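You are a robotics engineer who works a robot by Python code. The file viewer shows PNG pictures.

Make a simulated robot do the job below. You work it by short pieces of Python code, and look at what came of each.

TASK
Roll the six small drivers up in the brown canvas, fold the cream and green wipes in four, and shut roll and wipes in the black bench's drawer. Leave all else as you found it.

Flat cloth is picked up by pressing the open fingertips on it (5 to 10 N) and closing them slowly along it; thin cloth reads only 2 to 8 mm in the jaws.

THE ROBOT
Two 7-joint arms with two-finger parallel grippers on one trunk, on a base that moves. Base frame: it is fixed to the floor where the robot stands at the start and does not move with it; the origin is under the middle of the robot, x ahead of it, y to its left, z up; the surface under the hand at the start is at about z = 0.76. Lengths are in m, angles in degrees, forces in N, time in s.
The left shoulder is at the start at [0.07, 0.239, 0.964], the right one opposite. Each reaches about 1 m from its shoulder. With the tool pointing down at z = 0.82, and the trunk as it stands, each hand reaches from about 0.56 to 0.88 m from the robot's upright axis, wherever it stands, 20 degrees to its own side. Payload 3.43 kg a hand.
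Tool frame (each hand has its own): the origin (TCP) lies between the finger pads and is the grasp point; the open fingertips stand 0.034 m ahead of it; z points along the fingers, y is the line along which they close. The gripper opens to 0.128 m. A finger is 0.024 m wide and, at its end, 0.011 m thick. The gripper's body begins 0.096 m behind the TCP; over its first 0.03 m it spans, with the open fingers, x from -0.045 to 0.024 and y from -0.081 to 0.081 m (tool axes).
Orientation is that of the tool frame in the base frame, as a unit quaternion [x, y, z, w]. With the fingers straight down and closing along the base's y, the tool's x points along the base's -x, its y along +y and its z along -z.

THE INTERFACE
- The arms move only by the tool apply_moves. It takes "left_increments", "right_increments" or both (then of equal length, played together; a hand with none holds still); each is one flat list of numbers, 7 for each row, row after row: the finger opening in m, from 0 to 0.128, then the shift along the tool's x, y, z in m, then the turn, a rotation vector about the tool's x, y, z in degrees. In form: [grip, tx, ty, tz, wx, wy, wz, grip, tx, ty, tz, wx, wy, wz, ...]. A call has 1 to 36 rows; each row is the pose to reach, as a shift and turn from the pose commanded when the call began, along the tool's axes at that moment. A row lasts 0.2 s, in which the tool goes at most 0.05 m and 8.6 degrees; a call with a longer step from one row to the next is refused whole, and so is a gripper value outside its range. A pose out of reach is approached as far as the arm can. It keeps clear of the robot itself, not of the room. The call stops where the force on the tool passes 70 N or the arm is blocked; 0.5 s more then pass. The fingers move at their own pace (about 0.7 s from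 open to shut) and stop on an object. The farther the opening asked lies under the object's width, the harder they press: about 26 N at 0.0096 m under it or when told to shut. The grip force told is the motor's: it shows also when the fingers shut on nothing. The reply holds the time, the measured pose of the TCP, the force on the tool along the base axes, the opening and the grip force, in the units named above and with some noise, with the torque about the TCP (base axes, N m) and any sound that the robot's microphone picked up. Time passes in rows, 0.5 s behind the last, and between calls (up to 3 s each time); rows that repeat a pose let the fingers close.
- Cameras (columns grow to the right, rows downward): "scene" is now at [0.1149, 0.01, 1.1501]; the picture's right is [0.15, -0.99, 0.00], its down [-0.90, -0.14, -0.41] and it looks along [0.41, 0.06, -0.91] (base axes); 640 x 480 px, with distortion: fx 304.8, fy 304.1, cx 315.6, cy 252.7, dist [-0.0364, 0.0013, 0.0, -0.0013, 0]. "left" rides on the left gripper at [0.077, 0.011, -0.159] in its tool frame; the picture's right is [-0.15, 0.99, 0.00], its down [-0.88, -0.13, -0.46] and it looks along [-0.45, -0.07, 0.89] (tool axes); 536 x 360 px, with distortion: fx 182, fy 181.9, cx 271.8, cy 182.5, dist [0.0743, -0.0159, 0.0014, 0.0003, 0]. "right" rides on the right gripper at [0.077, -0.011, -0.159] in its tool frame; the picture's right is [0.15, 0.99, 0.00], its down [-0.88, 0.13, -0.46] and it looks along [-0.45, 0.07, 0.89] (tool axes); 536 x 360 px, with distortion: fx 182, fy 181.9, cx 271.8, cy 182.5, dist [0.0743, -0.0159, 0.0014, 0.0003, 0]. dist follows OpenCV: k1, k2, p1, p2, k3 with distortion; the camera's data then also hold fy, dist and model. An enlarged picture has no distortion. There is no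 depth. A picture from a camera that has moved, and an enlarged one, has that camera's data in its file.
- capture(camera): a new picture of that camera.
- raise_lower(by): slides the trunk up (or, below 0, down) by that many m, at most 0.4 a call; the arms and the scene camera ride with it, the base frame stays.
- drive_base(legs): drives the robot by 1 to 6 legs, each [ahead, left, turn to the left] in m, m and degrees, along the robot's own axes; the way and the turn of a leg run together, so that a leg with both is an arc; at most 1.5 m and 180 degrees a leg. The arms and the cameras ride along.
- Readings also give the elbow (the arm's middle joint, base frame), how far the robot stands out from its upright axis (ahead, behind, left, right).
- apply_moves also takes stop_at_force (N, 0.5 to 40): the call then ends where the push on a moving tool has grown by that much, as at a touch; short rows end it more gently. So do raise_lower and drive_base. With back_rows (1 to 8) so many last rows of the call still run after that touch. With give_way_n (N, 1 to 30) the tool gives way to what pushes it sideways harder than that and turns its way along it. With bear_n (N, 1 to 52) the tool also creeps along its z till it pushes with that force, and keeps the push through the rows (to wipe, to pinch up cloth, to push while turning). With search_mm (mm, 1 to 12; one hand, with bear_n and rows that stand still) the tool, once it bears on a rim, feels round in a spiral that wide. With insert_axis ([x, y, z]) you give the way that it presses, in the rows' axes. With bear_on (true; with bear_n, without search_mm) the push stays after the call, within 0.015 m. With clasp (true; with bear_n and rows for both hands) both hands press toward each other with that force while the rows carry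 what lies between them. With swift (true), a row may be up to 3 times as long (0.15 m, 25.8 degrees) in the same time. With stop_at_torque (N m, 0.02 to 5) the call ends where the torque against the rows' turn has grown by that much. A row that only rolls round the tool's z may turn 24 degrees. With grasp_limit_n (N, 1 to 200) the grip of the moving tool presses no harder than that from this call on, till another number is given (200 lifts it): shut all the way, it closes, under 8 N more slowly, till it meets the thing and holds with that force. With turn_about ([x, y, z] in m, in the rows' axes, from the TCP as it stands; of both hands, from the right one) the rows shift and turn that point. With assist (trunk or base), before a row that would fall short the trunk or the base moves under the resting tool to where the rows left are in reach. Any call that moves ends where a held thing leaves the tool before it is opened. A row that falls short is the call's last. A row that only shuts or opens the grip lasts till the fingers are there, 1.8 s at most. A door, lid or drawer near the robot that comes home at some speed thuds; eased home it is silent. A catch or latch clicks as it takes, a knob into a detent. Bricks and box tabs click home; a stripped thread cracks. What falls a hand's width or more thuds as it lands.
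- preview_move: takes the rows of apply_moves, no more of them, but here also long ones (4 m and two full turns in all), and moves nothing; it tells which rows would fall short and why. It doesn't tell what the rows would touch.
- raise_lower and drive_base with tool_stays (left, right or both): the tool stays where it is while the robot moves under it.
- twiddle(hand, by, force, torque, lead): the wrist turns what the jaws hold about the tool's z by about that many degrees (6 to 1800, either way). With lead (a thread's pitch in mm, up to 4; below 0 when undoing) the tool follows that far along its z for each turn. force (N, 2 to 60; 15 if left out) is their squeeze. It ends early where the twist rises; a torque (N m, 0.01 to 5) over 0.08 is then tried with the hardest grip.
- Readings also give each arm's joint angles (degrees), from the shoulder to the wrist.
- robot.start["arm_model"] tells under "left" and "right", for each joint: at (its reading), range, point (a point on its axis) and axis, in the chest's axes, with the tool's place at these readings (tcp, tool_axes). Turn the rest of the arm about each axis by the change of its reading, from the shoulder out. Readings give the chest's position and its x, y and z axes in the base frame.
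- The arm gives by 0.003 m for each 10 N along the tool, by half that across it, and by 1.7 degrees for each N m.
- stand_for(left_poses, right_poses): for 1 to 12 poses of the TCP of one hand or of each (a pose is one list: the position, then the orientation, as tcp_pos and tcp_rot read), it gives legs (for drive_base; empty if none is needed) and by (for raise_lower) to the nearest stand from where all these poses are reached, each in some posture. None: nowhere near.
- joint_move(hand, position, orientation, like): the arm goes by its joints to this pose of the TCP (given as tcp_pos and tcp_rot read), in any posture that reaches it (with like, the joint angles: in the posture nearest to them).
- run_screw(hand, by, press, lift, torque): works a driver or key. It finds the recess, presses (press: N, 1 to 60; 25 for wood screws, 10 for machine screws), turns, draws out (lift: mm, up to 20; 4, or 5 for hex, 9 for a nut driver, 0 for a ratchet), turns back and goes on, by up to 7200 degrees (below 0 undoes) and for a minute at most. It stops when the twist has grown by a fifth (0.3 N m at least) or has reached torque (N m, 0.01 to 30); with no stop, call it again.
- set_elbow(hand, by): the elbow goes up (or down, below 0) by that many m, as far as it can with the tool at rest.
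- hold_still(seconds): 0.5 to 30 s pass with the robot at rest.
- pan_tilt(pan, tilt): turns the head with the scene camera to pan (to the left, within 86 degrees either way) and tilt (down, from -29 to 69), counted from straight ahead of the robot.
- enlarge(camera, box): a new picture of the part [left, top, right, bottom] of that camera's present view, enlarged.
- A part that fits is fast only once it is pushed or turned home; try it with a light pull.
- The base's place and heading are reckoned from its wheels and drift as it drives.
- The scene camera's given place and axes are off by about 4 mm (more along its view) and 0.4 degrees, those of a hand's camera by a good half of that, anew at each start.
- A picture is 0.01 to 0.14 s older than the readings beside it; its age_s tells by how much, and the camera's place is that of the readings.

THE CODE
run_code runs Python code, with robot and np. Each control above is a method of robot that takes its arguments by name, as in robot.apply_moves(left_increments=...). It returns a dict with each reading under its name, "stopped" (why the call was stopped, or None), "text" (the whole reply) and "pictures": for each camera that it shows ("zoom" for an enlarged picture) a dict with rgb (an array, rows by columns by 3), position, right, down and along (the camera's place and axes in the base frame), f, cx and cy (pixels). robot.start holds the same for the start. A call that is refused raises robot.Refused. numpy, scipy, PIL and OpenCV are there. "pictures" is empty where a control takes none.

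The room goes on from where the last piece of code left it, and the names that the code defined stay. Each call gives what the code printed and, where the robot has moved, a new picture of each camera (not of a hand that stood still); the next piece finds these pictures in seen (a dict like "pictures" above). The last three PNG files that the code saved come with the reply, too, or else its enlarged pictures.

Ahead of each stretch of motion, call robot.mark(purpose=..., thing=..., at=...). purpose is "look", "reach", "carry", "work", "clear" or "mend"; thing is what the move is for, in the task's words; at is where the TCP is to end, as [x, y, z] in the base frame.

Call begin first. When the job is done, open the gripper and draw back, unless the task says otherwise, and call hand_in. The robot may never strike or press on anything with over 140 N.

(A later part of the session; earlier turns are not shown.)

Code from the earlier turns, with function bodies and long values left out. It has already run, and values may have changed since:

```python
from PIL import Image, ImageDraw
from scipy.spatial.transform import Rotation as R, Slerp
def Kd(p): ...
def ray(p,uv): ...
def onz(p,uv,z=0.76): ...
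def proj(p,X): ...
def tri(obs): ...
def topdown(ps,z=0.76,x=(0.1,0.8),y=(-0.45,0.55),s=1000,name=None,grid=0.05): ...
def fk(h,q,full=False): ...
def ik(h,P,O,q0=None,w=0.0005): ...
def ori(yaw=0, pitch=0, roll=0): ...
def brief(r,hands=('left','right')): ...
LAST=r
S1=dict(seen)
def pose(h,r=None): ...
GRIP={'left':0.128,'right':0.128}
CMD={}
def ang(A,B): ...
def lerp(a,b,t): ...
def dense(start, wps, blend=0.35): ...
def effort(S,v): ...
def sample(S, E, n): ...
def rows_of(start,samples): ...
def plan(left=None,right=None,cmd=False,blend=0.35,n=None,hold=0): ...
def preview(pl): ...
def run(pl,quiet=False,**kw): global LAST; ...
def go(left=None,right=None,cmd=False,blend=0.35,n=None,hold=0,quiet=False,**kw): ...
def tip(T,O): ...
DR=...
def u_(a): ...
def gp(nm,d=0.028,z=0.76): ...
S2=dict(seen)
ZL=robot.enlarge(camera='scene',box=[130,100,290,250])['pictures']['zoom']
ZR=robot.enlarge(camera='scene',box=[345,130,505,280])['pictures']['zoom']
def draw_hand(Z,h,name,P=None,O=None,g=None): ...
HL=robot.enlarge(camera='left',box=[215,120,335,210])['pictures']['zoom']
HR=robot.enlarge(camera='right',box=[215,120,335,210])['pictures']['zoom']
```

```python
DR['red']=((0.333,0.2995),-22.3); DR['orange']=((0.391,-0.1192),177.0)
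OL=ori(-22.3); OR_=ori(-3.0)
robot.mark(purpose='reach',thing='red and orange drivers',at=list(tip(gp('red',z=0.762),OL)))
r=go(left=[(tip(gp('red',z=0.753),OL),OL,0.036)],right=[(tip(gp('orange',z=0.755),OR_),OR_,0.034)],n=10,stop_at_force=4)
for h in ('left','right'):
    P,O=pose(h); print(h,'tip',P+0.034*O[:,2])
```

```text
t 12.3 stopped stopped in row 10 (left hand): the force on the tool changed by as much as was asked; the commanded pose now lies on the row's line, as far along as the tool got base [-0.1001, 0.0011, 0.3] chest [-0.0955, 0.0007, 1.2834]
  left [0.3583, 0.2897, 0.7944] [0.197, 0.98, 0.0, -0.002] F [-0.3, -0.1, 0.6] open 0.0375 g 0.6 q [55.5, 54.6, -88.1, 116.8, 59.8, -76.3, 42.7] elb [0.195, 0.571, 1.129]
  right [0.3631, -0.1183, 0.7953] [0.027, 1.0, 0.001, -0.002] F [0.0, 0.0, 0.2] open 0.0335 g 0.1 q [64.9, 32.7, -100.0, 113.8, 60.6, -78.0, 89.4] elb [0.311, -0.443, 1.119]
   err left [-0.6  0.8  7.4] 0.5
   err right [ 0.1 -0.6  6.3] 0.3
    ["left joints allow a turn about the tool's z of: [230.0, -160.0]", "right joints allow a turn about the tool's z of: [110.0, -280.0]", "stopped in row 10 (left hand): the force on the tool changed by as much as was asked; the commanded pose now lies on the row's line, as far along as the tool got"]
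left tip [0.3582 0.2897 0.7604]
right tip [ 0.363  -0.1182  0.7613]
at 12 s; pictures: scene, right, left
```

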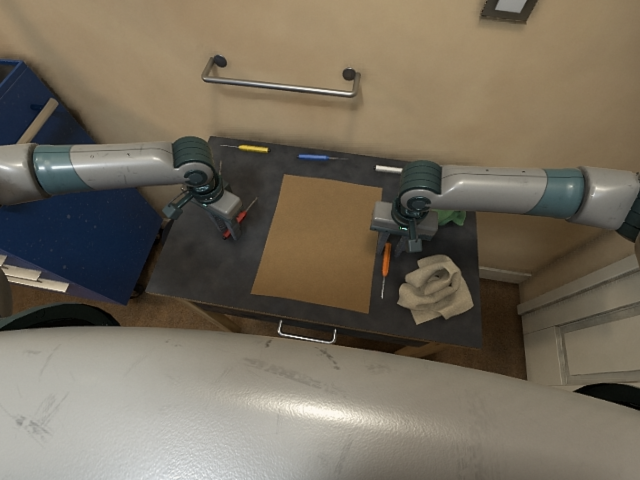

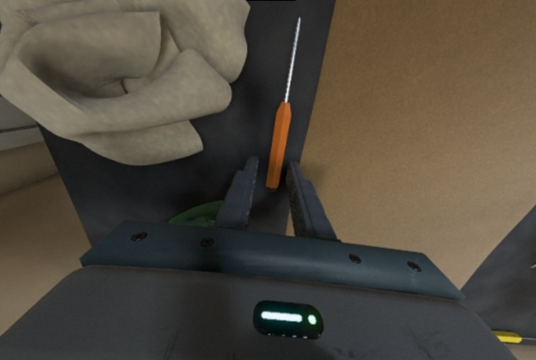

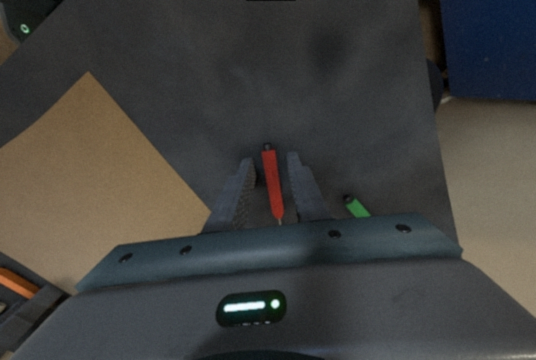

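```python
ZT=0.760
CY=0.055; CA=-1.1
def slot(i,side,z):   # side +1: left group
    c=np.array([0.275+0.0145*i,CY,z]); return c+side*0.072*u_(90+CA)
aL=tip(gp('red',z=0.762),OL); aR=tip(gp('orange',z=0.762),OR_)
r=go(left=[(aL,OL,0.0)],right=[(aR,OR_,0.0)],n=2,hold=3,grasp_limit_n=20)
OPL=ori(-90+CA)
pl=plan(left=[(aL+[0,0,0.05],ori(-35),0),(tip(slot(0,1,0.815),OPL),OPL,0),(tip(slot(0,1,0.765),OPL),OPL,0,0.5)],
        right=[(aR+[0,0,0.04],OR_,0),(aR+[-0.02,-0.02,0.07],ori(-10),0)])
if min(r['left_opening'],r['right_opening'])>0.008:
    p=preview(pl)
    if 'every row is in reach' in p['text']:
        robot.mark(purpose='carry',thing='red driver',at=list(tip(slot(0,1,0.765),OPL)))
        r=run(pl)
```

```text
t 14.1 stopped None base [-0.1001, 0.0011, 0.3] chest [-0.0956, 0.0008, 1.2836]
  left [0.3587, 0.2889, 0.7962] [0.192, 0.981, 0.001, 0.001] F [-0.1, -0.1, 0.4] open 0.0146 g 17.8 q [55.5, 54.7, -87.9, 117.1, 59.4, -76.4, 43.7] elb [0.195, 0.571, 1.129]
  right [0.3634, -0.1175, 0.7967] [0.027, 1.0, 0.0, -0.001] F [-0.6, 0.2, 0.1] open 0.0146 g 18.3 q [65.0, 32.6, -100.0, 113.9, 60.5, -78.2, 89.6] elb [0.311, -0.442, 1.119]
   err left [-0.2  0.   0.2] 0.2
   err right [0.4 0.2 0.7] 0.1
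    ["left joints allow a turn about the tool's z of: [230.0, -160.0]", "right joints allow a turn about the tool's z of: [110.0, -280.0]"]
preview 12 rows: every row is in reach
t 17.9 stopped None base [-0.1001, 0.0011, 0.3] chest [-0.0956, -0.0001, 1.284]
  left [0.2763, 0.1268, 0.7974] [0.713, 0.701, -0.001, 0.0] F [-1.4, 1.2, -1.0] open 0.0146 g 18.4 q [58.8, 35.2, -100.1, 126.9, 52.4, -84.2, 4.9] elb [0.281, 0.461, 1.089]
  right [0.3427, -0.1374, 0.8655] [0.085, 0.996, 0.001, 0.0] F [-0.3, 0.3, -0.5] open 0.0146 g 18.6 q [68.5, 37.1, -95.8, 124.4, 64.8, -84.4, 99.3] elb [0.305, -0.471, 1.149]
   err left [-0.1 -0.2 -1.6] 0.2
   err right [-0.3  0.3 -0.5] 0.3
    ["left joints allow a turn about the tool's z of: [200.0, -200.0]", "right joints allow a turn about the tool's z of: [90.0, -290.0]"]
at 18 s; pictures: scene, right, left
```

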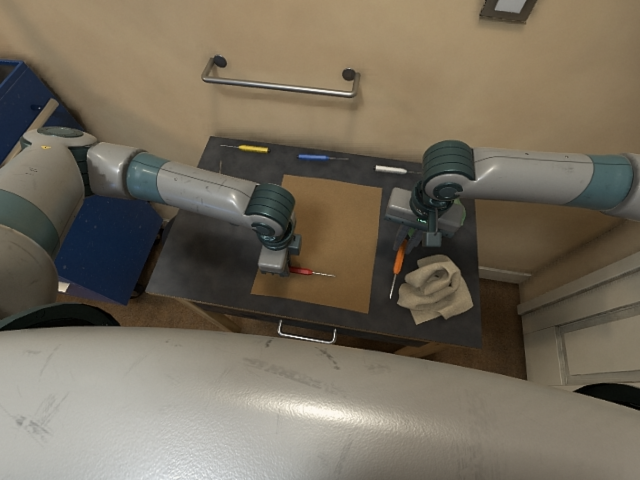

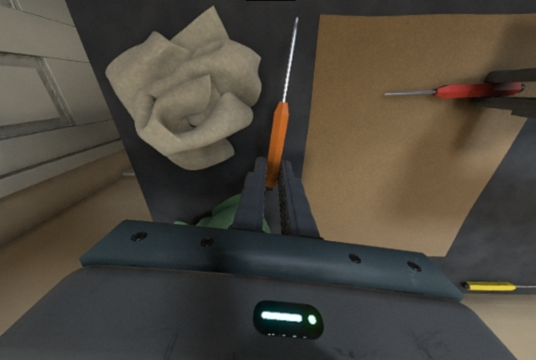

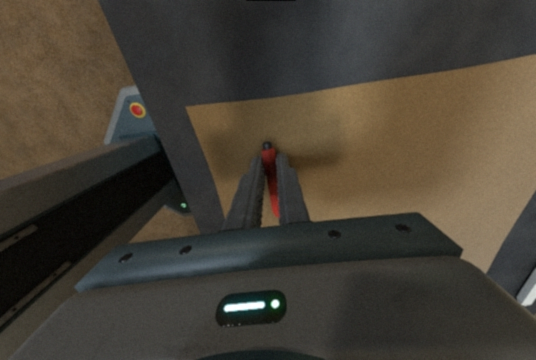

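```python
class Tr:
    def __init__(s,h,cmd=False):
        s.h=h; s.st=(*(CMD[h] if cmd else pose(h)),GRIP[h]); s.sm=[]
    @property
    def cur(s): return s.sm[-1] if s.sm else s.st
    def to(s,wps,n=None,blend=0.35):
        S,v=dense(s.cur,wps,blend); E=effort(S,v)
        N=n or max(1,int(np.ceil(E[-1]))+(1 if E[-1]>2.9 else 0)); s.sm+=sample(S,E,N); return s
    def grip(s,g,n=2):
        c=s.cur; s.sm+=[(c[0],c[1],g)]*n; return s
    def wait(s,n): s.sm+=[s.cur]*n; return s
    def until(s,n): return s.wait(max(0,n-len(s.sm)))
def both(*T):
    N=max(len(t.sm) for t in T)
    return {t.h:(t.st,t.sm+[t.cur]*(N-len(t.sm))) for t in T}
def safe(pl,mark,**kw):
    p=preview(pl)
    if 'every row is in reach' not in p['text']: print('NOT RUN'); return None
    robot.mark(purpose=mark[0],thing=mark[1],at=[float(x) for x in pl[mark[2]][1][-1][0]])
    return run(pl,**kw)
OG=ori(12.6); OPR=ori(-90+CA)
P,O=pose('left')
L=Tr('left').grip(0.026).to([(P+[0,0,0.045],O,0.026,0.7),(tip(gp('green',z=0.82),OG)+[-0.02,-0.02,0],ori(0),0.036),(tip(gp('green',z=0.762),OG),OG,0.036,0.5)])
Rr=Tr('right').wait(4).to([(tip(slot(1,-1,0.815),OPR),OPR,0),(tip(slot(1,-1,0.765),OPR),OPR,0,0.5)])
r=safe(both(L,Rr),('carry','orange driver','right'))
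```

```text
preview 19 rows: every row is in reach
t 23.2 stopped None base [-0.1001, 0.0011, 0.3] chest [-0.0959, 0.0015, 1.2836]
  left [0.4631, 0.3533, 0.7977] [-0.111, 0.994, 0.0, 0.001] F [0.0, -0.7, 1.3] open 0.0346 g 0.0 q [57.2, 52.6, -81.1, 97.0, 67.7, -75.2, 58.3] elb [0.211, 0.561, 1.133]
  right [0.2883, -0.0159, 0.799] [0.713, 0.701, -0.001, 0.001] F [-4.1, 3.8, -0.4] open 0.0146 g 18.8 q [32.6, 16.3, -67.6, 117.8, 39.0, -111.4, 170.7] elb [0.207, -0.331, 0.937]
   err left [0.8 0.2 1.7] 0.2
   err right [0.2 1.1 0. ] 0.2
    ["left joints allow a turn about the tool's z of: [230.0, -120.0]", "right joints allow a turn about the tool's z of: [0.0, -360.0]"]
at 23 s; pictures: scene, right, left
```

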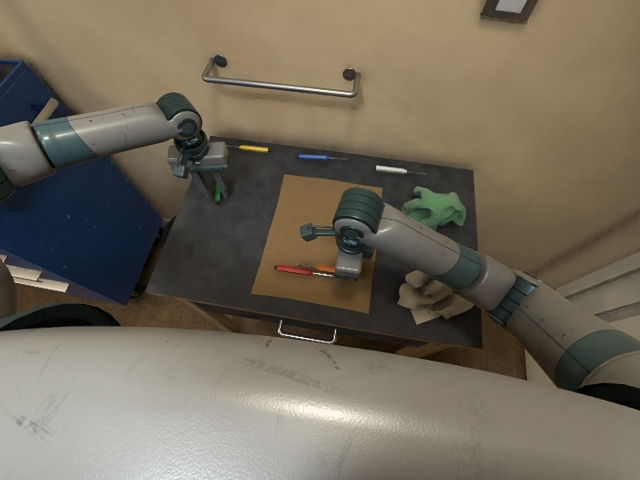

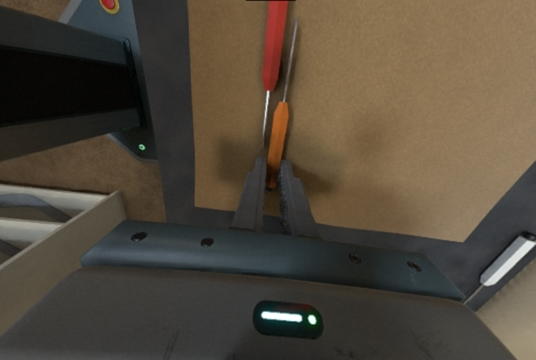

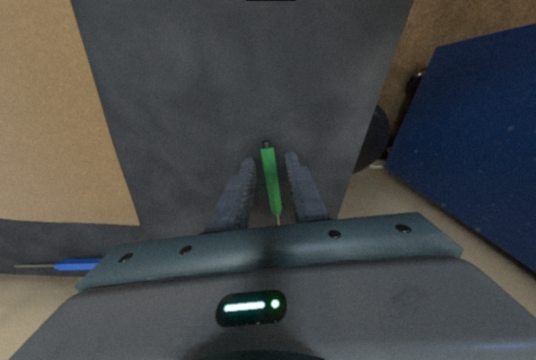

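```python
def hand_pts(h,g):
    pts=[]  # (point, radius)
    for s in (-1,1):
        for x in (-0.012,0.012):
            pts+=[((x,s*(g/2+0.011),0.034),0),((x,s*g/2,0.034),0),((x,s*(g/2+0.02),-0.01),0),((x,s*(g/2+0.025),-0.09),0)]
    w=max(0.068,g/2+0.017)
    for x in np.linspace(-0.04,0.024,5):
        for y in np.linspace(-w,w,9):
            for z in (-0.096,-0.115,-0.135,-0.15): pts.append(((x,y,z),0))
    for z in (-0.16,-0.18,-0.2): pts.append(((0,0,z),0.045))
    pts.append(((0,0,-0.236),0.06)); sg=1 if h=='left' else -1
    pts+=[((0.085,sg*0.011,-0.17),0.03),((0.055,sg*0.008,-0.17),0.015)]
    return np.array([p for p,_ in pts]),np.array([r for _,r in pts])
def segd(X,a,b):
    a=np.array(a);b=np.array(b); t=np.clip((X-a)@(b-a)/((b-a)@(b-a)),0,1); return np.linalg.norm(X-a-t[:,None]*(b-a),axis=1)
WALL=0.692
def clear(h,P,O,g):
    p,r=hand_pts(h,g); X=P+p@O.T
    rail=np.minimum.reduce([segd(X,(0.625,0.012,1),(0.625,0.365,1)),segd(X,(0.625,0.012,1),(0.7,0.012,1)),segd(X,(0.625,0.365,1),(0.7,0.365,1))])-0.009-r
    return dict(wall=round(float((WALL-X[:,0]-r).min()),4),rail=round(float(rail.min()),4),table=round(float((X[:,2]-r-ZT).min()),4))
def clear_plan(pl):
    for h,(st,sm) in pl.items():
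        C=[clear(h,*s) for s in sm]; print(' clear',h,{k:min(c[k] for c in C) for k in C[0]})
    if len(pl)==2:
        m=9
        for a,b in zip(pl['left'][1],pl['right'][1]):
            p,r=hand_pts('left',a[2]); q,s=hand_pts('right',b[2]); X=a[0]+p@a[1].T; Y=b[0]+q@b[1].T
            m=min(m,(np.linalg.norm(X[:,None]-Y[None],axis=2)-r[:,None]-s[None]).min())
        print(' hand-hand',round(m,3))
def lean(yaw,alpha,theta=0):
    # alpha>0: wrist moves to the camera's side (turn about the closing line); theta: pitch ahead
    O=ori(yaw)@R.from_euler('y',-alpha,degrees=True).as_matrix()
    return R.from_euler('y',-theta,degrees=True).as_matrix()@O
def low(O,g):  # how far the lowest fingertip corner lies under the tips' middle
    return max(-(O@np.array([x,s*(g/2+0.011),0]))[2] for x in (-0.012,0.012) for s in (-1,1))
O=lean(90.7,0,6); print('white',clear('right',tip(gp('white',z=ZT+low(O,0.03)),O),O,0.03))
for psi in (25,35,45):
  for al in (25,35,45):
    O=lean(-90+psi,al,3); a=clear('left',tip(gp('yellow',d=0.035,z=ZT+low(O,0.05)),O),O,0.05)
    O2=lean(96-psi,al,3); b=clear('right',tip(gp('blue',d=0.035,z=ZT+low(O2,0.05)),O2),O2,0.05)
    print(psi,al,'yellow',a,O[:,2].round(2),'blue',b,O2[:,2].round(2))
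# wall from the skirting's top edge
Zs=robot.enlarge(camera='left',box=[340,120,440,200])['pictures']['zoom']
print(tri([(S1['scene'],(349,74)),(S1['right'],(316,228))]),tri([(seen['scene'],(220,61)),(S1['right'],(430,245))]))
```

```text
white {'wall': 0.0123, 'rail': 0.044, 'table': 0.0}
25 25 yellow {'wall': 0.0054, 'rail': -0.0185, 'table': 0.0} [ 0.23 -0.38 -0.9 ] blue {'wall': 0.0073, 'rail': -0.0267, 'table': 0.0} [ 0.18  0.4  -0.9 ]
25 35 yellow {'wall': 0.0149, 'rail': 0.0155, 'table': 0.0} [ 0.28 -0.52 -0.81] blue {'wall': 0.0145, 'rail': -0.0064, 'table': 0.0} [ 0.23  0.54 -0.81]
25 45 yellow {'wall': 0.0163, 'rail': 0.0552, 'table': 0.0} [ 0.34 -0.64 -0.69] blue {'wall': 0.0211, 'rail': 0.0307, 'table': -0.0} [ 0.27  0.67 -0.69]
35 25 yellow {'wall': 0.0141, 'rail': -0.0047, 'table': 0.0} [ 0.29 -0.35 -0.89] blue {'wall': 0.015, 'rail': -0.009, 'table': 0.0} [ 0.25  0.37 -0.89]
35 35 yellow {'wall': 0.0173, 'rail': 0.0274, 'table': 0.0} [ 0.37 -0.47 -0.8 ] blue {'wall': 0.0225, 'rail': 0.0125, 'table': -0.0} [ 0.32  0.5  -0.8 ]
35 45 yellow {'wall': 0.0181, 'rail': 0.0654, 'table': -0.0} [ 0.44 -0.58 -0.68] blue {'wall': 0.0232, 'rail': 0.0463, 'table': 0.0} [ 0.38  0.62 -0.69]
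45 25 yellow {'wall': 0.0192, 'rail': 0.0097, 'table': 0.0} [ 0.35 -0.3  -0.89] blue {'wall': 0.0238, 'rail': 0.0072, 'table': 0.0} [ 0.31  0.33 -0.89]
45 35 yellow {'wall': 0.02, 'rail': 0.0411, 'table': 0.0} [ 0.45 -0.41 -0.8 ] blue {'wall': 0.0246, 'rail': 0.0325, 'table': 0.0} [ 0.4   0.45 -0.8 ]
45 45 yellow {'wall': 0.021, 'rail': 0.0736, 'table': 0.0} [ 0.54 -0.5  -0.68] blue {'wall': 0.0255, 'rail': 0.0642, 'table': 0.0} [ 0.48  0.55 -0.68]
(array([0.6869, 0.0371, 1.0042]), array([0.0005, 0.0005])) (array([0.6971, 0.3531, 0.9979]), array([0.0003, 0.0003]))
at 23 s; pictures: 031_zoom.png
```

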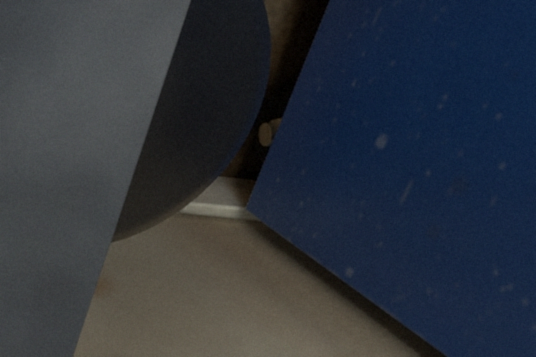

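```python
OW=lean(90.7,0,6); OPL2=ori(90+CA)
P,O=pose('right'); Pl,Ol=pose('left')
aW=tip(gp('white',z=0.79),OW)
Rr=Tr('right').grip(0.024).to([(P+[0.003,0,0.05],O,0.024,0.7),(np.array([0.46,-0.09,0.89]),ori(0,5),0.034),(aW+[-0.025,0,0.02],lean(85,0,6),0.034),(aW,OW,0.034,0.6)])
aG=tip(gp('green',z=0.762),OG)
L=Tr('left').to([(aG,OG,0)],n=1).wait(5).to([(aG+[0,0,0.05],ori(20),0),(np.array([0.36,0.16,0.86]),ori(55),0),(tip(slot(3,-1,0.81),OPL2),OPL2,0),(tip(slot(3,-1,0.7655),OPL2),OPL2,0,0.5)])
pl=both(L,Rr); clear_plan(pl)
r=safe(pl,('carry','green driver','left'))
```

```text
clear left {'wall': 0.1697, 'rail': 0.0968, 'table': 0.002}
 clear right {'wall': 0.0123, 'rail': 0.0533, 'table': 0.005}
 hand-hand 0.016
preview 28 rows: right hand would fall short: row 4, 28 (row 4: joint 6, 7 at its end (1 is at the shoulder); short by 0.01 m and 0.0 degrees; another posture of the arm reaches the last pose; with assist the robot looks for a place from which the rows are in reach)
NOT RUN
at 23 s; pictures: scene
```

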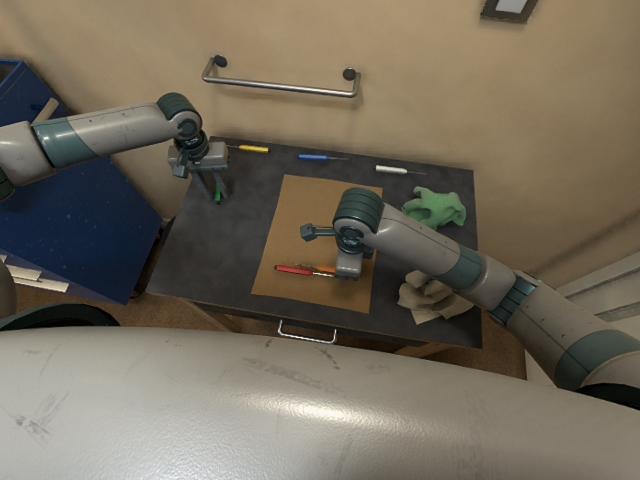

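```python
def mkR(z=0.79):
    aW=tip(gp('white',z=z),OW)
    return Tr('right').grip(0.024).to([(P+[0.003,-0.006,0.045],ori(-88,0,8),0.024,0.7),(np.array([0.46,-0.09,0.88]),ori(0,5,5),0.034),(aW+[-0.025,0,0.02],lean(85,0,6),0.034),(aW,OW,0.034,0.6)])
Rr=mkR()
p=preview(both(Rr))
for z in (0.79,0.763):
    print(ik('right',tip(gp('white',z=z),OW)-np.array(LAST['chest position']),OW,[65,32,-100,113,60,-78,0]))
```

```text
preview 28 rows: right hand would fall short: row 28 (row 28: the arm would meet the robot's body; short by 0.003 m and 99.0 degrees; another posture of the arm reaches the last pose; with assist the robot looks for a place from which the rows are in reach)
(array([ 71.1092,  15.9797, -92.3524,  64.9194,  71.6832, -72.1169, -38.3584]), np.float64(0.00010985829673135965))
(array([ 69.1682,  14.7915, -92.9198,  61.7499,  70.9697, -69.8215, -39.6551]), np.float64(0.00011997921399028542))
at 23 s; pictures: scene
```

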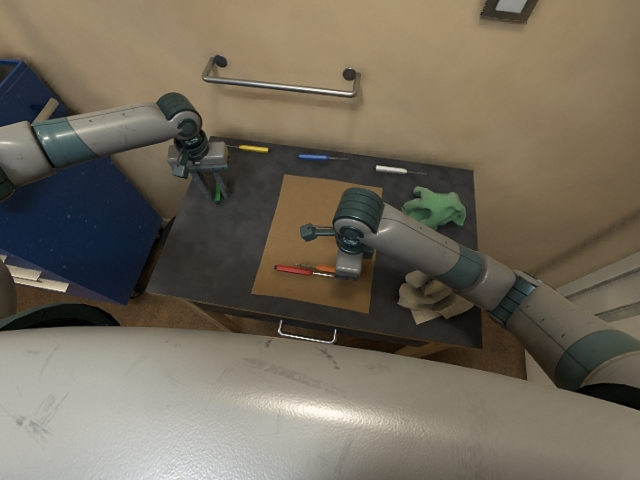

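```python
def rows_of(start,samples):
    P0,O0=start[0],start[1]; rows=[]; prev=np.zeros(3)
    for P,O,g in samples:
        w=R.from_matrix(O0.T@O).as_rotvec(); a=np.linalg.norm(w)
        if a>1e-6:
            w2=w*(a-2*np.pi)/a
            if np.linalg.norm(w2-prev)<np.linalg.norm(w-prev): w=w2
        prev=w
        rows+=[float(np.clip(g,0,0.128))]+list(map(float,O0.T@(P-P0)))+list(map(float,np.degrees(w)))
    return rows
Rr=mkR()
L=Tr('left').to([(aG,OG,0)],n=1).wait(8).to([(aG+[0,0,0.05],ori(20),0),(np.array([0.36,0.16,0.86]),ori(55),0),(tip(slot(3,-1,0.81),OPL2),OPL2,0),(tip(slot(3,-1,0.7655),OPL2),OPL2,0,0.5)])
pl=both(L,Rr); clear_plan(pl)
r=safe(pl,('carry','green driver','left'))
```

```text
clear left {'wall': 0.1697, 'rail': 0.0968, 'table': 0.002}
 clear right {'wall': 0.0123, 'rail': 0.0533, 'table': 0.005}
 hand-hand 0.061
preview 28 rows: every row is in reach
t 30.2 stopped None base [-0.1001, 0.0011, 0.3] chest [-0.0948, -0.0004, 1.2836]
  left [0.3159, -0.0182, 0.7985] [-0.697, 0.717, 0.001, 0.0] F [1.0, -2.5, 2.9] open 0.0146 g 18.5 q [39.0, 12.7, -72.2, 110.6, 42.8, -107.2, 170.4] elb [0.244, 0.304, 0.96]
  right [0.6215, -0.0955, 0.8244] [0.708, -0.704, 0.039, -0.038] F [3.8, -4.1, 0.2] open 0.0335 g 0.1 q [69.0, 17.0, -87.3, 67.2, 67.5, -75.2, -37.7] elb [0.362, -0.333, 1.135]
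   err left [-1.2 -1.2 -1. ] 0.5
   err right [-0.3 -2.5  0.6] 0.4
    ["left joints allow a turn about the tool's z of: [360.0, -10.0]", "right joints allow a turn about the tool's z of: [240.0, -130.0]"]
at 30 s; pictures: scene, right, left
```

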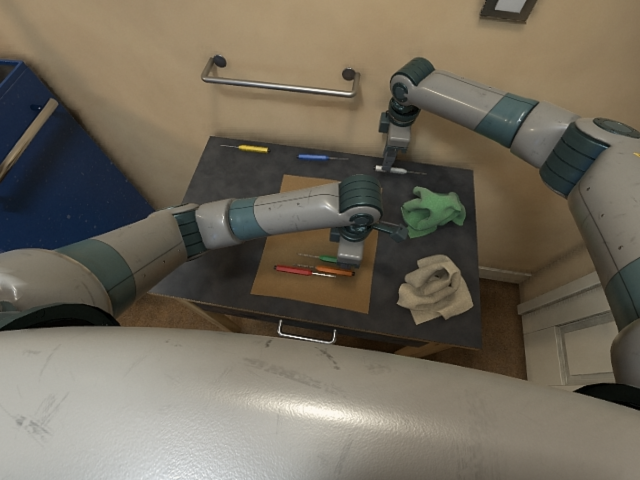

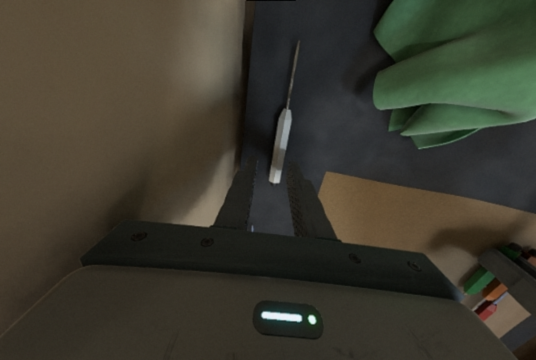

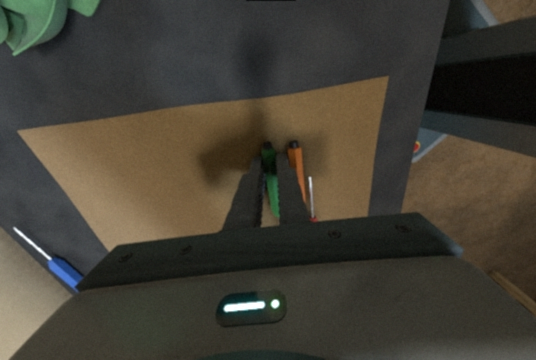

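```python
S3=dict(seen)
print('white',onz(S3['right'],[(274,183),(286,109),(298,40)],0.767))
print('edge',onz(S3['right'],[(245,140),(254,5)],0.76),'canvas corner',onz(S3['right'],[(326,171)],0.761))
Z=robot.enlarge(camera='scene',box=[260,220,400,325])['pictures']['zoom']
H=robot.enlarge(camera='right',box=[205,90,355,220])['pictures']['zoom']; draw_hand(H,'right','b.png')
Image.fromarray(Z['rgb']).save('a.png')
```

```text
white [[ 0.62   -0.0629  0.767 ]
 [ 0.6214 -0.1547  0.767 ]
 [ 0.6217 -0.2135  0.767 ]]
edge [[ 0.6652 -0.111   0.76  ]
 [ 0.6667 -0.2334  0.76  ]] canvas corner [[ 0.5576 -0.0905  0.761 ]]
at 30 s; pictures: b.png, a.png
```

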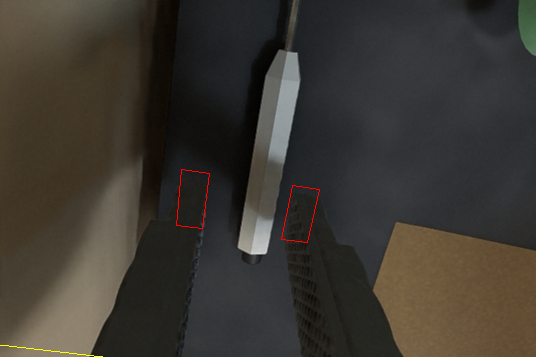

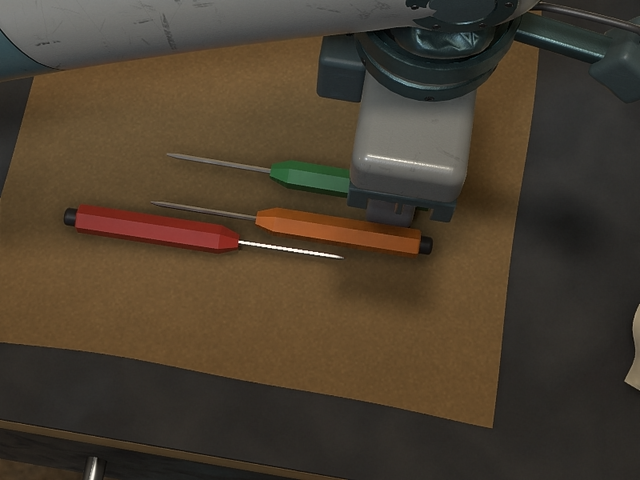

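```python
DR['white']=((0.6228,-0.065),-89.3)
aW0=tip(gp('white',z=ZT+low(OW,0.03)+0.0003),OW); aW=tip(gp('white',z=ZT+low(OW,0.016)+0.0002),OW)
Rr=Tr('right').to([(aW0,OW,0.03,0.4)]).wait(1).to([(aW,OW,0)],n=1).wait(5)
OY=lean(-60,45,3)
def low_grasp(nm,O,g,d=0.03,cl=0.001):
    # the lowest fingertip corner line comes over the handle's point d
    T=gp(nm,d=d,z=ZT+cl); T=T-O[:,0]*0.012*np.sign(-O[2,0]); T[2]=ZT+cl+low(O,g); return tip(T,O)
aY=low_grasp('yellow',OY,0.046)
P,O=pose('left')
L=Tr('left').grip(0.021).to([(P+[0.0,0.006,0.045],ori(86,0,-8),0.021,0.7),(np.array([0.42,0.2,0.88]),ori(10,5,-10),0.046),(aY-0.07*OY[:,2],OY,0.046),(aY-0.035*OY[:,2],OY,0.046,0.6)])
pl=both(L,Rr); clear_plan(pl); print(clear('left',aY,OY,0.046))
r=safe(pl,('reach','white and yellow drivers','right'))
```

```text
clear left {'wall': 0.0287, 'rail': 0.0474, 'table': 0.0045}
 clear right {'wall': 0.0139, 'rail': 0.0445, 'table': 0.0003}
 hand-hand 0.153
{'wall': 0.015, 'rail': 0.0495, 'table': 0.001}
preview 25 rows: every row is in reach
t 36.4 stopped None base [-0.1001, 0.0011, 0.3] chest [-0.0945, 0.0015, 1.2836]
  left [0.6147, 0.3135, 0.8202] [0.466, 0.792, -0.177, 0.352] F [-2.4, 0.4, -0.6] open 0.0464 g 0.0 q [47.4, 48.0, -63.5, 71.8, 106.1, -42.4, -63.2] elb [0.205, 0.539, 1.086]
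  right [0.6191, -0.0935, 0.7962] [0.71, -0.702, 0.036, -0.036] F [3.8, -3.7, 0.9] open 0.0146 g 17.6 q [66.9, 16.0, -87.5, 64.4, 66.6, -73.1, -39.4] elb [0.358, -0.325, 1.12]
   err left [-2.2  3.1  1.5] 0.3
   err right [-0.5 -0.5  0.2] 0.2
    ["left joints allow a turn about the tool's z of: [110.0, -260.0]", "right joints allow a turn about the tool's z of: [250.0, -130.0]"]
at 36 s; pictures: scene, right, left
```

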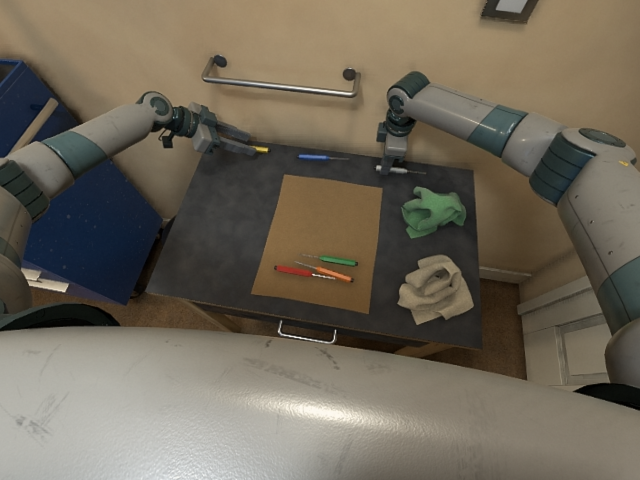

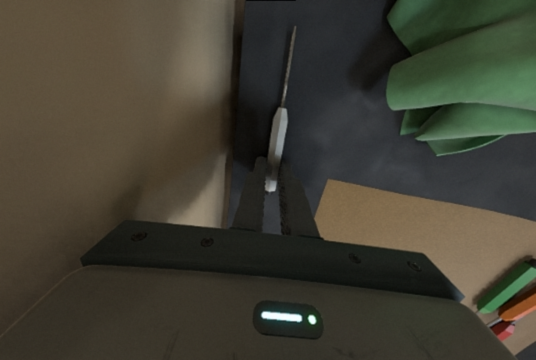

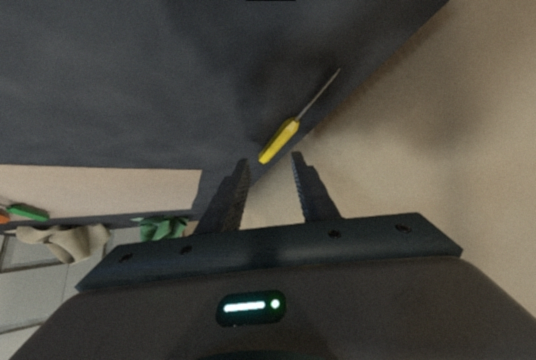

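```python
S4=dict(seen)
print('yellow',onz(S4['left'],[(262,162),(297,119),(339,69)],0.767))
Z=robot.enlarge(camera='scene',box=[250,220,390,325])['pictures']['zoom']
topdown(Z,z=0.769,x=(0.18,0.40),y=(-0.1,0.21),s=3000,name='a.png',grid=0.02)
H=robot.enlarge(camera='left',box=[220,60,370,190])['pictures']['zoom']
I=Image.fromarray(H['rgb']); d=ImageDraw.Draw(I)
for s in (-1,1):
    uv=proj(H,aY+np.array([(-0.012,s*0.023,0.034),(0.012,s*0.023,0.034),(0.012,s*0.023,0.014),(-0.012,s*0.023,0.014)])@OY.T); d.polygon([tuple(x) for x in uv],outline='red')
I.save('b.png')
```

```text
yellow [[0.6418 0.2394 0.767 ]
 [0.6402 0.3391 0.767 ]
 [0.6405 0.3949 0.767 ]]
at 36 s; pictures: a.png, b.png
```

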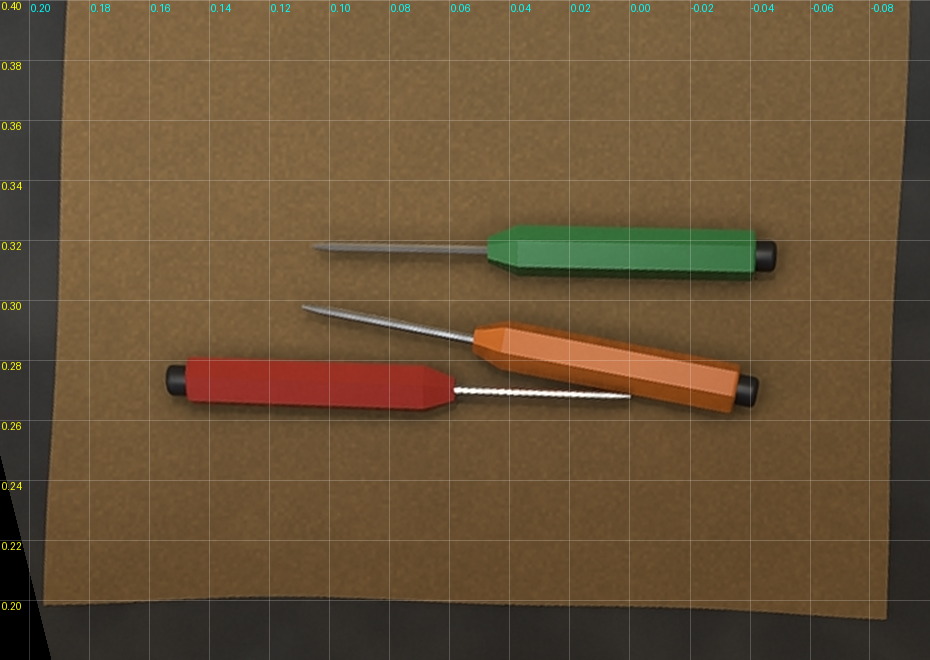

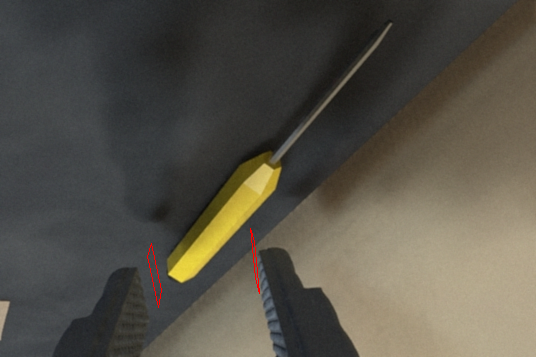

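```python
OPW=ori(87.2); P,O=pose('right')
sW=np.array([0.3095,0.127,0.7655])
Rr=Tr('right').to([(P+[-0.025,0,0.045],lean(90.7,0,6),0,0.7),(np.array([0.45,0.02,0.87]),ori(89),0),(tip(sW+[0,0,0.045],OPW),OPW,0),(tip(sW,OPW),OPW,0,0.4)])
L=Tr('left').to([(aY,OY,0.046,0.35)]).wait(1).to([(aY,OY,0)],n=5).wait(3)
pl=both(L,Rr); clear_plan(pl)
r=safe(pl,('carry','white driver','right'))
Z=robot.enlarge(camera='scene',box=[200,110,300,185])
```

```text
clear left {'wall': 0.015, 'rail': 0.0495, 'table': 0.001}
 clear right {'wall': 0.0232, 'rail': 0.03, 'table': 0.0055}
 hand-hand 0.21
preview 13 rows: every row is in reach
t 39.5 stopped None base [-0.1001, 0.0011, 0.3] chest [-0.0957, 0.0021, 1.2829]
  left [0.6311, 0.289, 0.7965] [0.467, 0.789, -0.183, 0.355] F [-3.6, -0.1, 2.9] open 0.0157 g 15.4 q [47.2, 42.8, -62.9, 65.6, 106.4, -42.5, -66.4] elb [0.224, 0.51, 1.067]
  right [0.3087, 0.1271, 0.7997] [-0.692, 0.722, 0.001, 0.001] F [3.7, -4.2, 0.1] open 0.0146 g 17.2 q [58.6, 0.7, -95.4, 98.7, 57.9, -89.4, 12.3] elb [0.335, -0.212, 1.057]
   err left [0.6 0.  1.9] 0.6
   err right [-0.8  0.1  0.2] 0.4
    ["left joints allow a turn about the tool's z of: [100.0, -260.0]", "right joints allow a turn about the tool's z of: [190.0, -200.0]"]
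at 40 s; pictures: scene, right, left, 048_zoom.png
```

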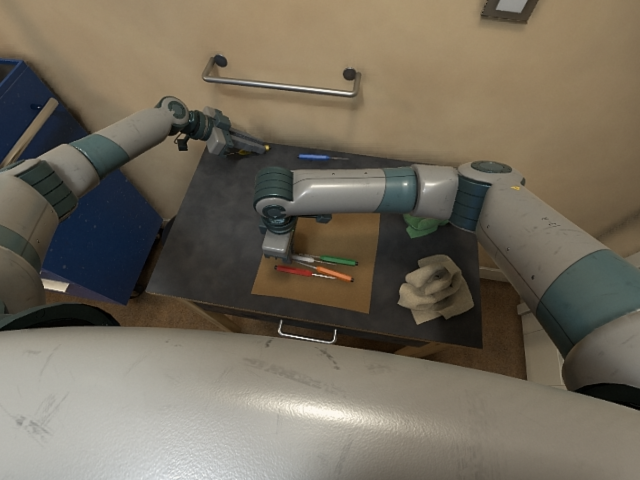

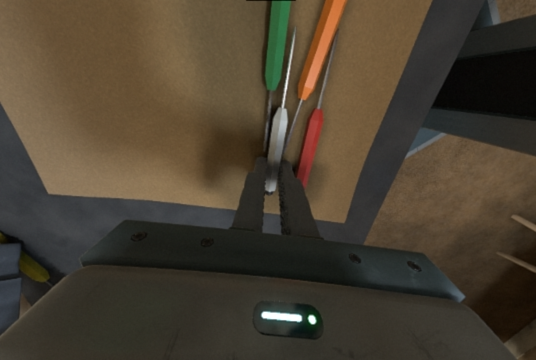

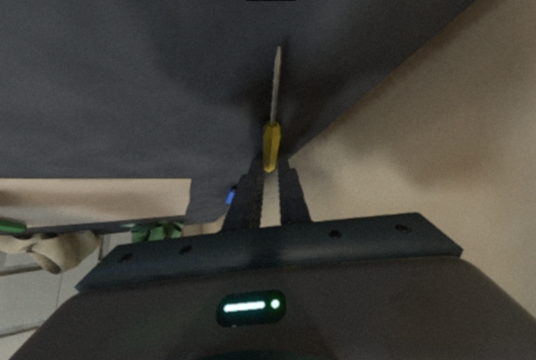

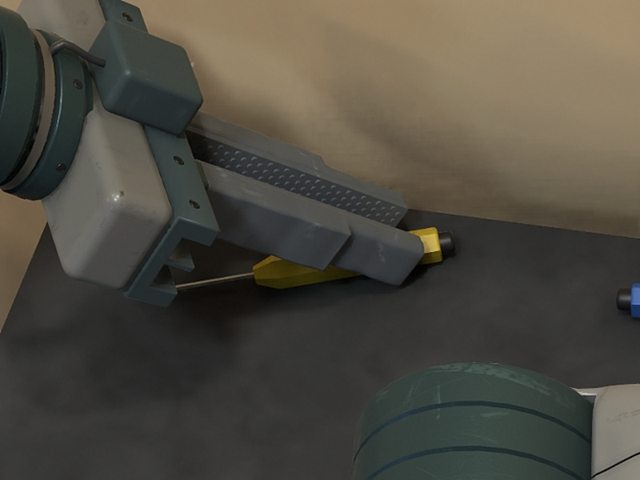

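```python
DR['blue']=((0.629,0.163),-84)
OB=lean(66,45,3); aB=low_grasp('blue',OB,0.046)
P,O=pose('right'); GRIP['right']=0.012
Rr=Tr('right').to([(P,O,0.021)],n=2).wait(1).to([(P+[0,0,0.04],O,0.021,0.6),(np.array([0.45,0.06,0.86]),lean(75,25,3),0.046),(aB-0.075*OB[:,2],OB,0.046),(aB-0.035*OB[:,2],OB,0.046,0.6)])
OYp=lean(-91.1,45,3)
def low_place(c,O,g=0.016,cl=0.0045):
    T=np.array(c,float)-O[:,0]*0.012*np.sign(-O[2,0]); T[2]=ZT+cl+low(O,g); return tip(T,O)
cY=np.array([0.3485,-0.017,0]); bY=low_place(cY,OYp,cl=0.0055)
Pl,Ol=pose('left')
L=Tr('left').to([(Pl+[-0.02,0.02,0.035],Ol,0,0.6),(np.array([0.40,0.33,0.85]),lean(-80,45,3),0),(np.array([0.35,0.20,0.85]),OYp,0),(bY+[0,0,0.045],OYp,0),(bY,OYp,0,0.4)])
pl=both(L,Rr); clear_plan(pl); print(clear('right',aB,OB,0.046))
p=preview(pl)
```

```text
clear left {'wall': 0.0334, 'rail': 0.0462, 'table': 0.0059}
 clear right {'wall': 0.0342, 'rail': 0.0303, 'table': 0.0057}
 hand-hand 0.089
{'wall': 0.0228, 'rail': 0.0302, 'table': 0.001}
preview 17 rows: every row is in reach
at 40 s; pictures: scene
```

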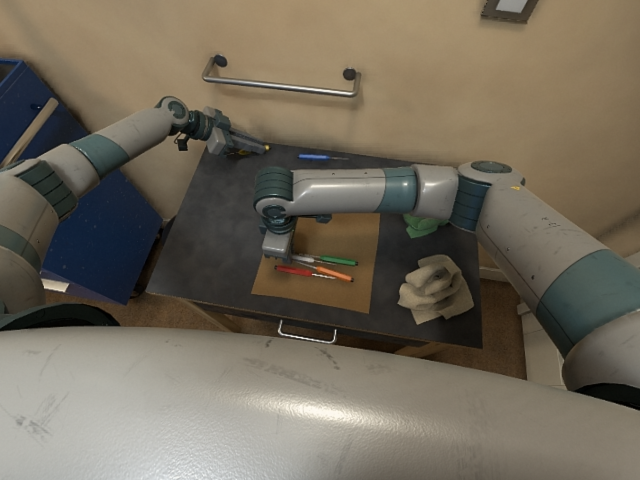

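```python
cY=np.array([0.3505,-0.017,0]); bY=low_place(cY,OYp,cl=0.0055)
L=Tr('left').to([(Pl+[-0.02,0.02,0.035],Ol,0,0.6),(np.array([0.40,0.33,0.85]),lean(-80,45,3),0),(np.array([0.35,0.20,0.85]),OYp,0),(bY+[0,0,0.045],OYp,0),(bY,OYp,0,0.4)])
pl=both(L,Rr)
robot.mark(purpose='carry',thing='yellow driver',at=list(map(float,bY))); r=run(pl)
S5=dict(seen)
H=robot.enlarge(camera='right',box=[190,60,340,190])['pictures']['zoom']
I=Image.fromarray(H['rgb']); d=ImageDraw.Draw(I)
for s in (-1,1):
    uv=proj(H,aB+np.array([(-0.012,s*0.023,0.034),(0.012,s*0.023,0.034),(0.012,s*0.023,0.014),(-0.012,s*0.023,0.014)])@OB.T); d.polygon([tuple(x) for x in uv],outline='red')
I.save('b.png')
```

```text
t 43.4 stopped None base [-0.1001, 0.0011, 0.3] chest [-0.0958, 0.0009, 1.2836]
  left [0.3499, -0.004, 0.7973] [0.665, 0.642, -0.254, 0.286] F [-2.8, 1.7, 3.9] open 0.0146 g 26.1 q [38.7, 36.4, -75.5, 110.8, 63.6, -45.0, -29.7] elb [0.203, 0.469, 1.005]
  right [0.6126, 0.0942, 0.8185] [-0.507, 0.768, 0.193, 0.34] F [3.1, -4.1, -1.7] open 0.0459 g 0.1 q [53.5, 14.1, -74.1, 71.3, 64.8, -38.4, -17.8] elb [0.316, -0.312, 1.04]
   err left [ 0.8 -2.6 -1.7] 0.4
   err right [-0.2 -2.1 -0.5] 0.4
    ["left joints allow a turn about the tool's z of: [290.0, -240.0]", "right joints allow a turn about the tool's z of: [220.0, -360.0]"]
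at 43 s; pictures: scene, right, left, b.png
```

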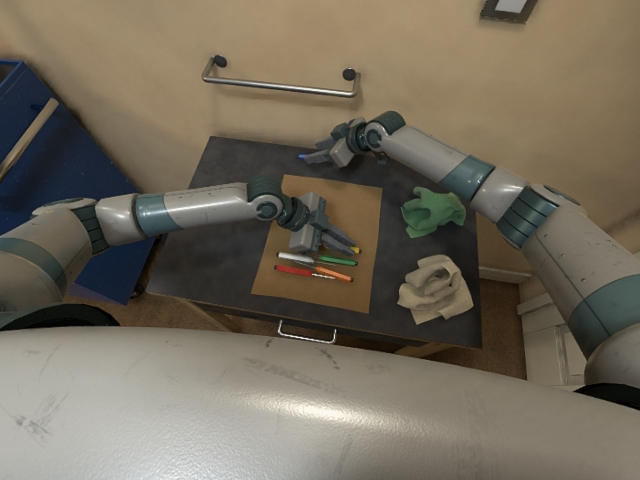

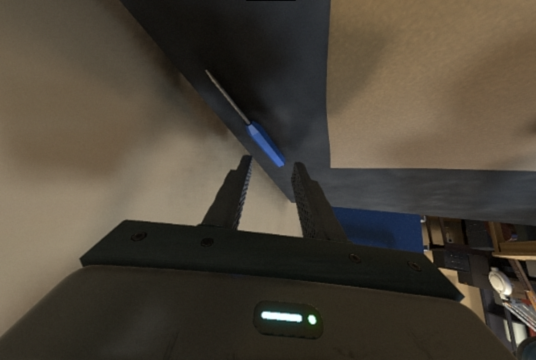

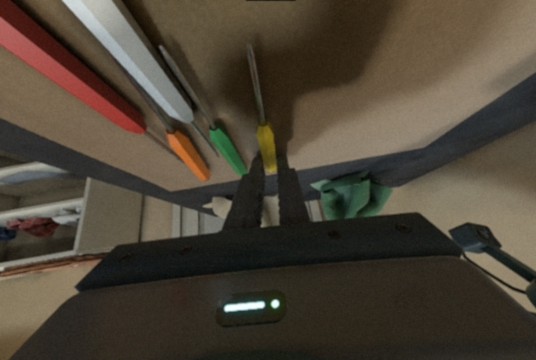

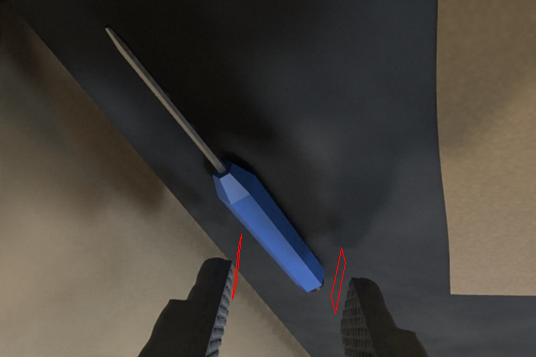

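```python
P,O=pose('left'); GRIP['left']=0.012
OGL=ori(-91.1,0,-12)
L=Tr('left').to([(P,O,0.023)],n=2).wait(1).to([(P+[0,0.02,0.04],O,0.023,0.6),(np.array([0.32,0.24,0.87]),OGL,0.11)])
Rr=Tr('right').to([(aB,OB,0.046,0.35)]).wait(1).to([(aB,OB,0)],n=5).wait(3)
pl=both(L,Rr); clear_plan(pl)
r=safe(pl,('reach','blue driver','right'))
Z=robot.enlarge(camera='scene',box=[250,210,390,315])['pictures']['zoom']
topdown(Z,z=0.769,x=(0.18,0.40),y=(-0.1,0.21),s=3000,name='a.png',grid=0.02)
Z2=robot.enlarge(camera='scene',box=[280,120,380,195])['pictures']['zoom']; Image.fromarray(Z2['rgb']).save('b.png')
```

```text
clear left {'wall': 0.2759, 'rail': 0.2067, 'table': 0.0036}
 clear right {'wall': 0.0228, 'rail': 0.0302, 'table': 0.001}
 hand-hand 0.088
preview 12 rows: every row is in reach
t 46.5 stopped None base [-0.1001, 0.0011, 0.3] chest [-0.0959, 0.0016, 1.2835]
  left [0.3203, 0.2399, 0.8699] [0.71, 0.697, -0.073, 0.071] F [-1.1, 0.6, -1.1] open 0.1096 g 0.1 q [51.7, 58.6, -76.4, 129.4, 67.0, -76.3, -22.6] elb [0.17, 0.589, 1.135]
  right [0.6246, 0.1192, 0.7955] [-0.509, 0.766, 0.195, 0.341] F [1.6, -3.7, 1.5] open 0.0146 g 18.9 q [53.1, 9.0, -74.0, 62.3, 68.6, -36.0, -24.5] elb [0.318, -0.274, 1.034]
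   err left [ 0.3 -0.1 -0.1] 0.4
   err right [0.5 0.2 0.7] 0.1
    ["left joints allow a turn about the tool's z of: [150.0, -200.0]", "right joints allow a turn about the tool's z of: [220.0, -150.0]"]
at 47 s; pictures: scene, right, left, a.png, b.png
```

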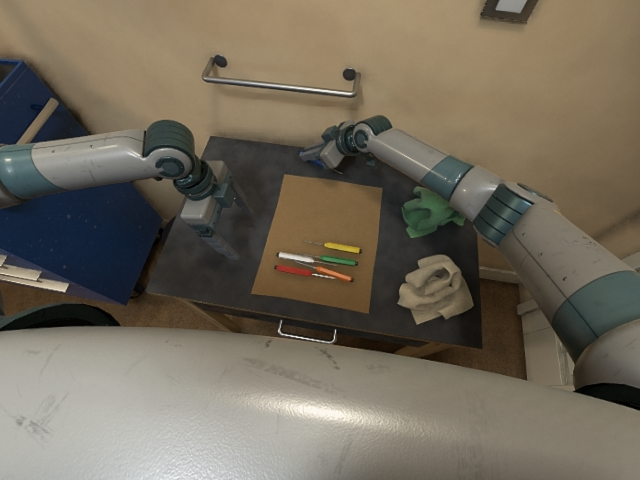

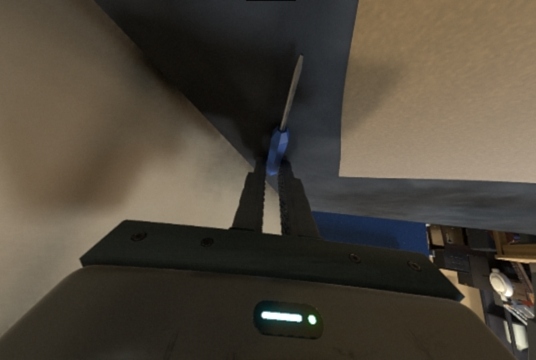

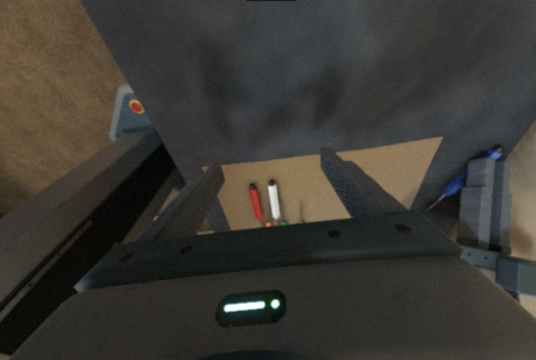

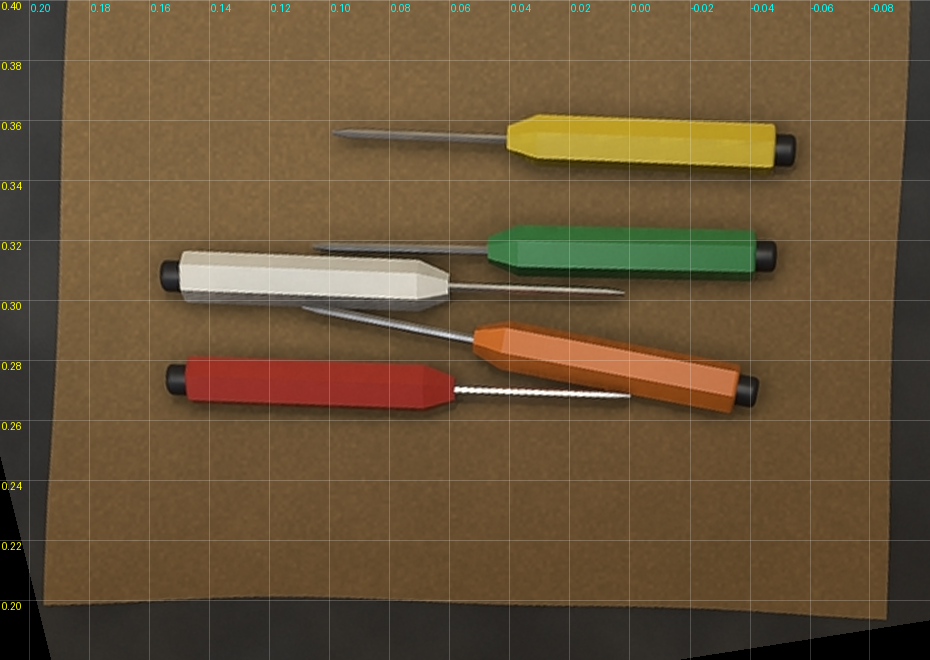

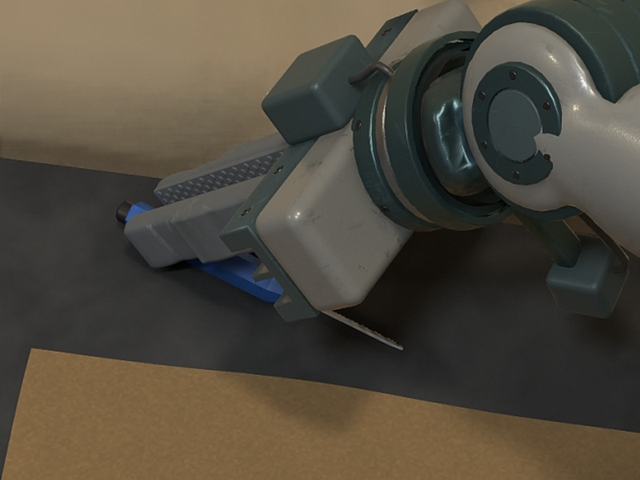

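```python
b=onz(Z2,[(119,210)],0.767)[0]; t=onz(Z2,[(403,349)],0.767)[0]; print(b,t,np.linalg.norm(b-t),onz(seen['right'],[(301,55)],0.767))
hd=np.degrees(np.arctan2(*(t-b)[1::-1])); print('heading',hd)
P,O=pose('right')
Rz=R.from_euler('z',-91.5-hd,degrees=True).as_matrix()
bB=np.array([0.3385,0.1545,0.767+0.0035])+Rz@(P-b); OBp=Rz@O
print(bB,bB+0.034*OBp[:,2])
Rr=Tr('right').to([(P+[-0.025,-0.015,0.035],O,0,0.6),(np.array([0.45,0.09,0.85]),lean(80,45,3),0),(bB+[0,0,0.045],OBp,0),(bB,OBp,0,0.4)])
pl=both(Tr('left').wait(1),Rr); clear_plan(pl)
r=safe(both(Rr),('carry','blue driver','right'))
Z=robot.enlarge(camera='scene',box=[250,210,390,315])['pictures']['zoom']
```

```text
[0.6466 0.1619 0.767 ] [0.5863 0.0195 0.767 ] 0.15470394257944203 [[0.5838 0.0246 0.767 ]]
heading -112.96630523653593
[0.3336 0.1067 0.799 ] [0.3359 0.1312 0.7755]
 clear left {'wall': 0.2911, 'rail': 0.219, 'table': 0.0741}
 clear right {'wall': 0.0345, 'rail': 0.0285, 'table': 0.0063}
 hand-hand 0.086
preview 11 rows: every row is in reach
t 49.2 stopped None base [-0.1001, 0.0011, 0.3] chest [-0.0962, 0.0011, 1.2845]
  right [0.3328, 0.1066, 0.7985] [-0.641, 0.659, 0.255, 0.299] F [4.2, -4.8, -1.4] open 0.0146 g 18.3 q [40.9, 25.3, -82.1, 109.1, 48.0, -44.2, -9.7] elb [0.237, -0.392, 0.985]
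   err right [-0.8 -0.1 -0.5] 0.2
    ["right joints allow a turn about the tool's z of: [230.0, -280.0]"]
at 49 s; pictures: scene, right, 062_zoom.png
```

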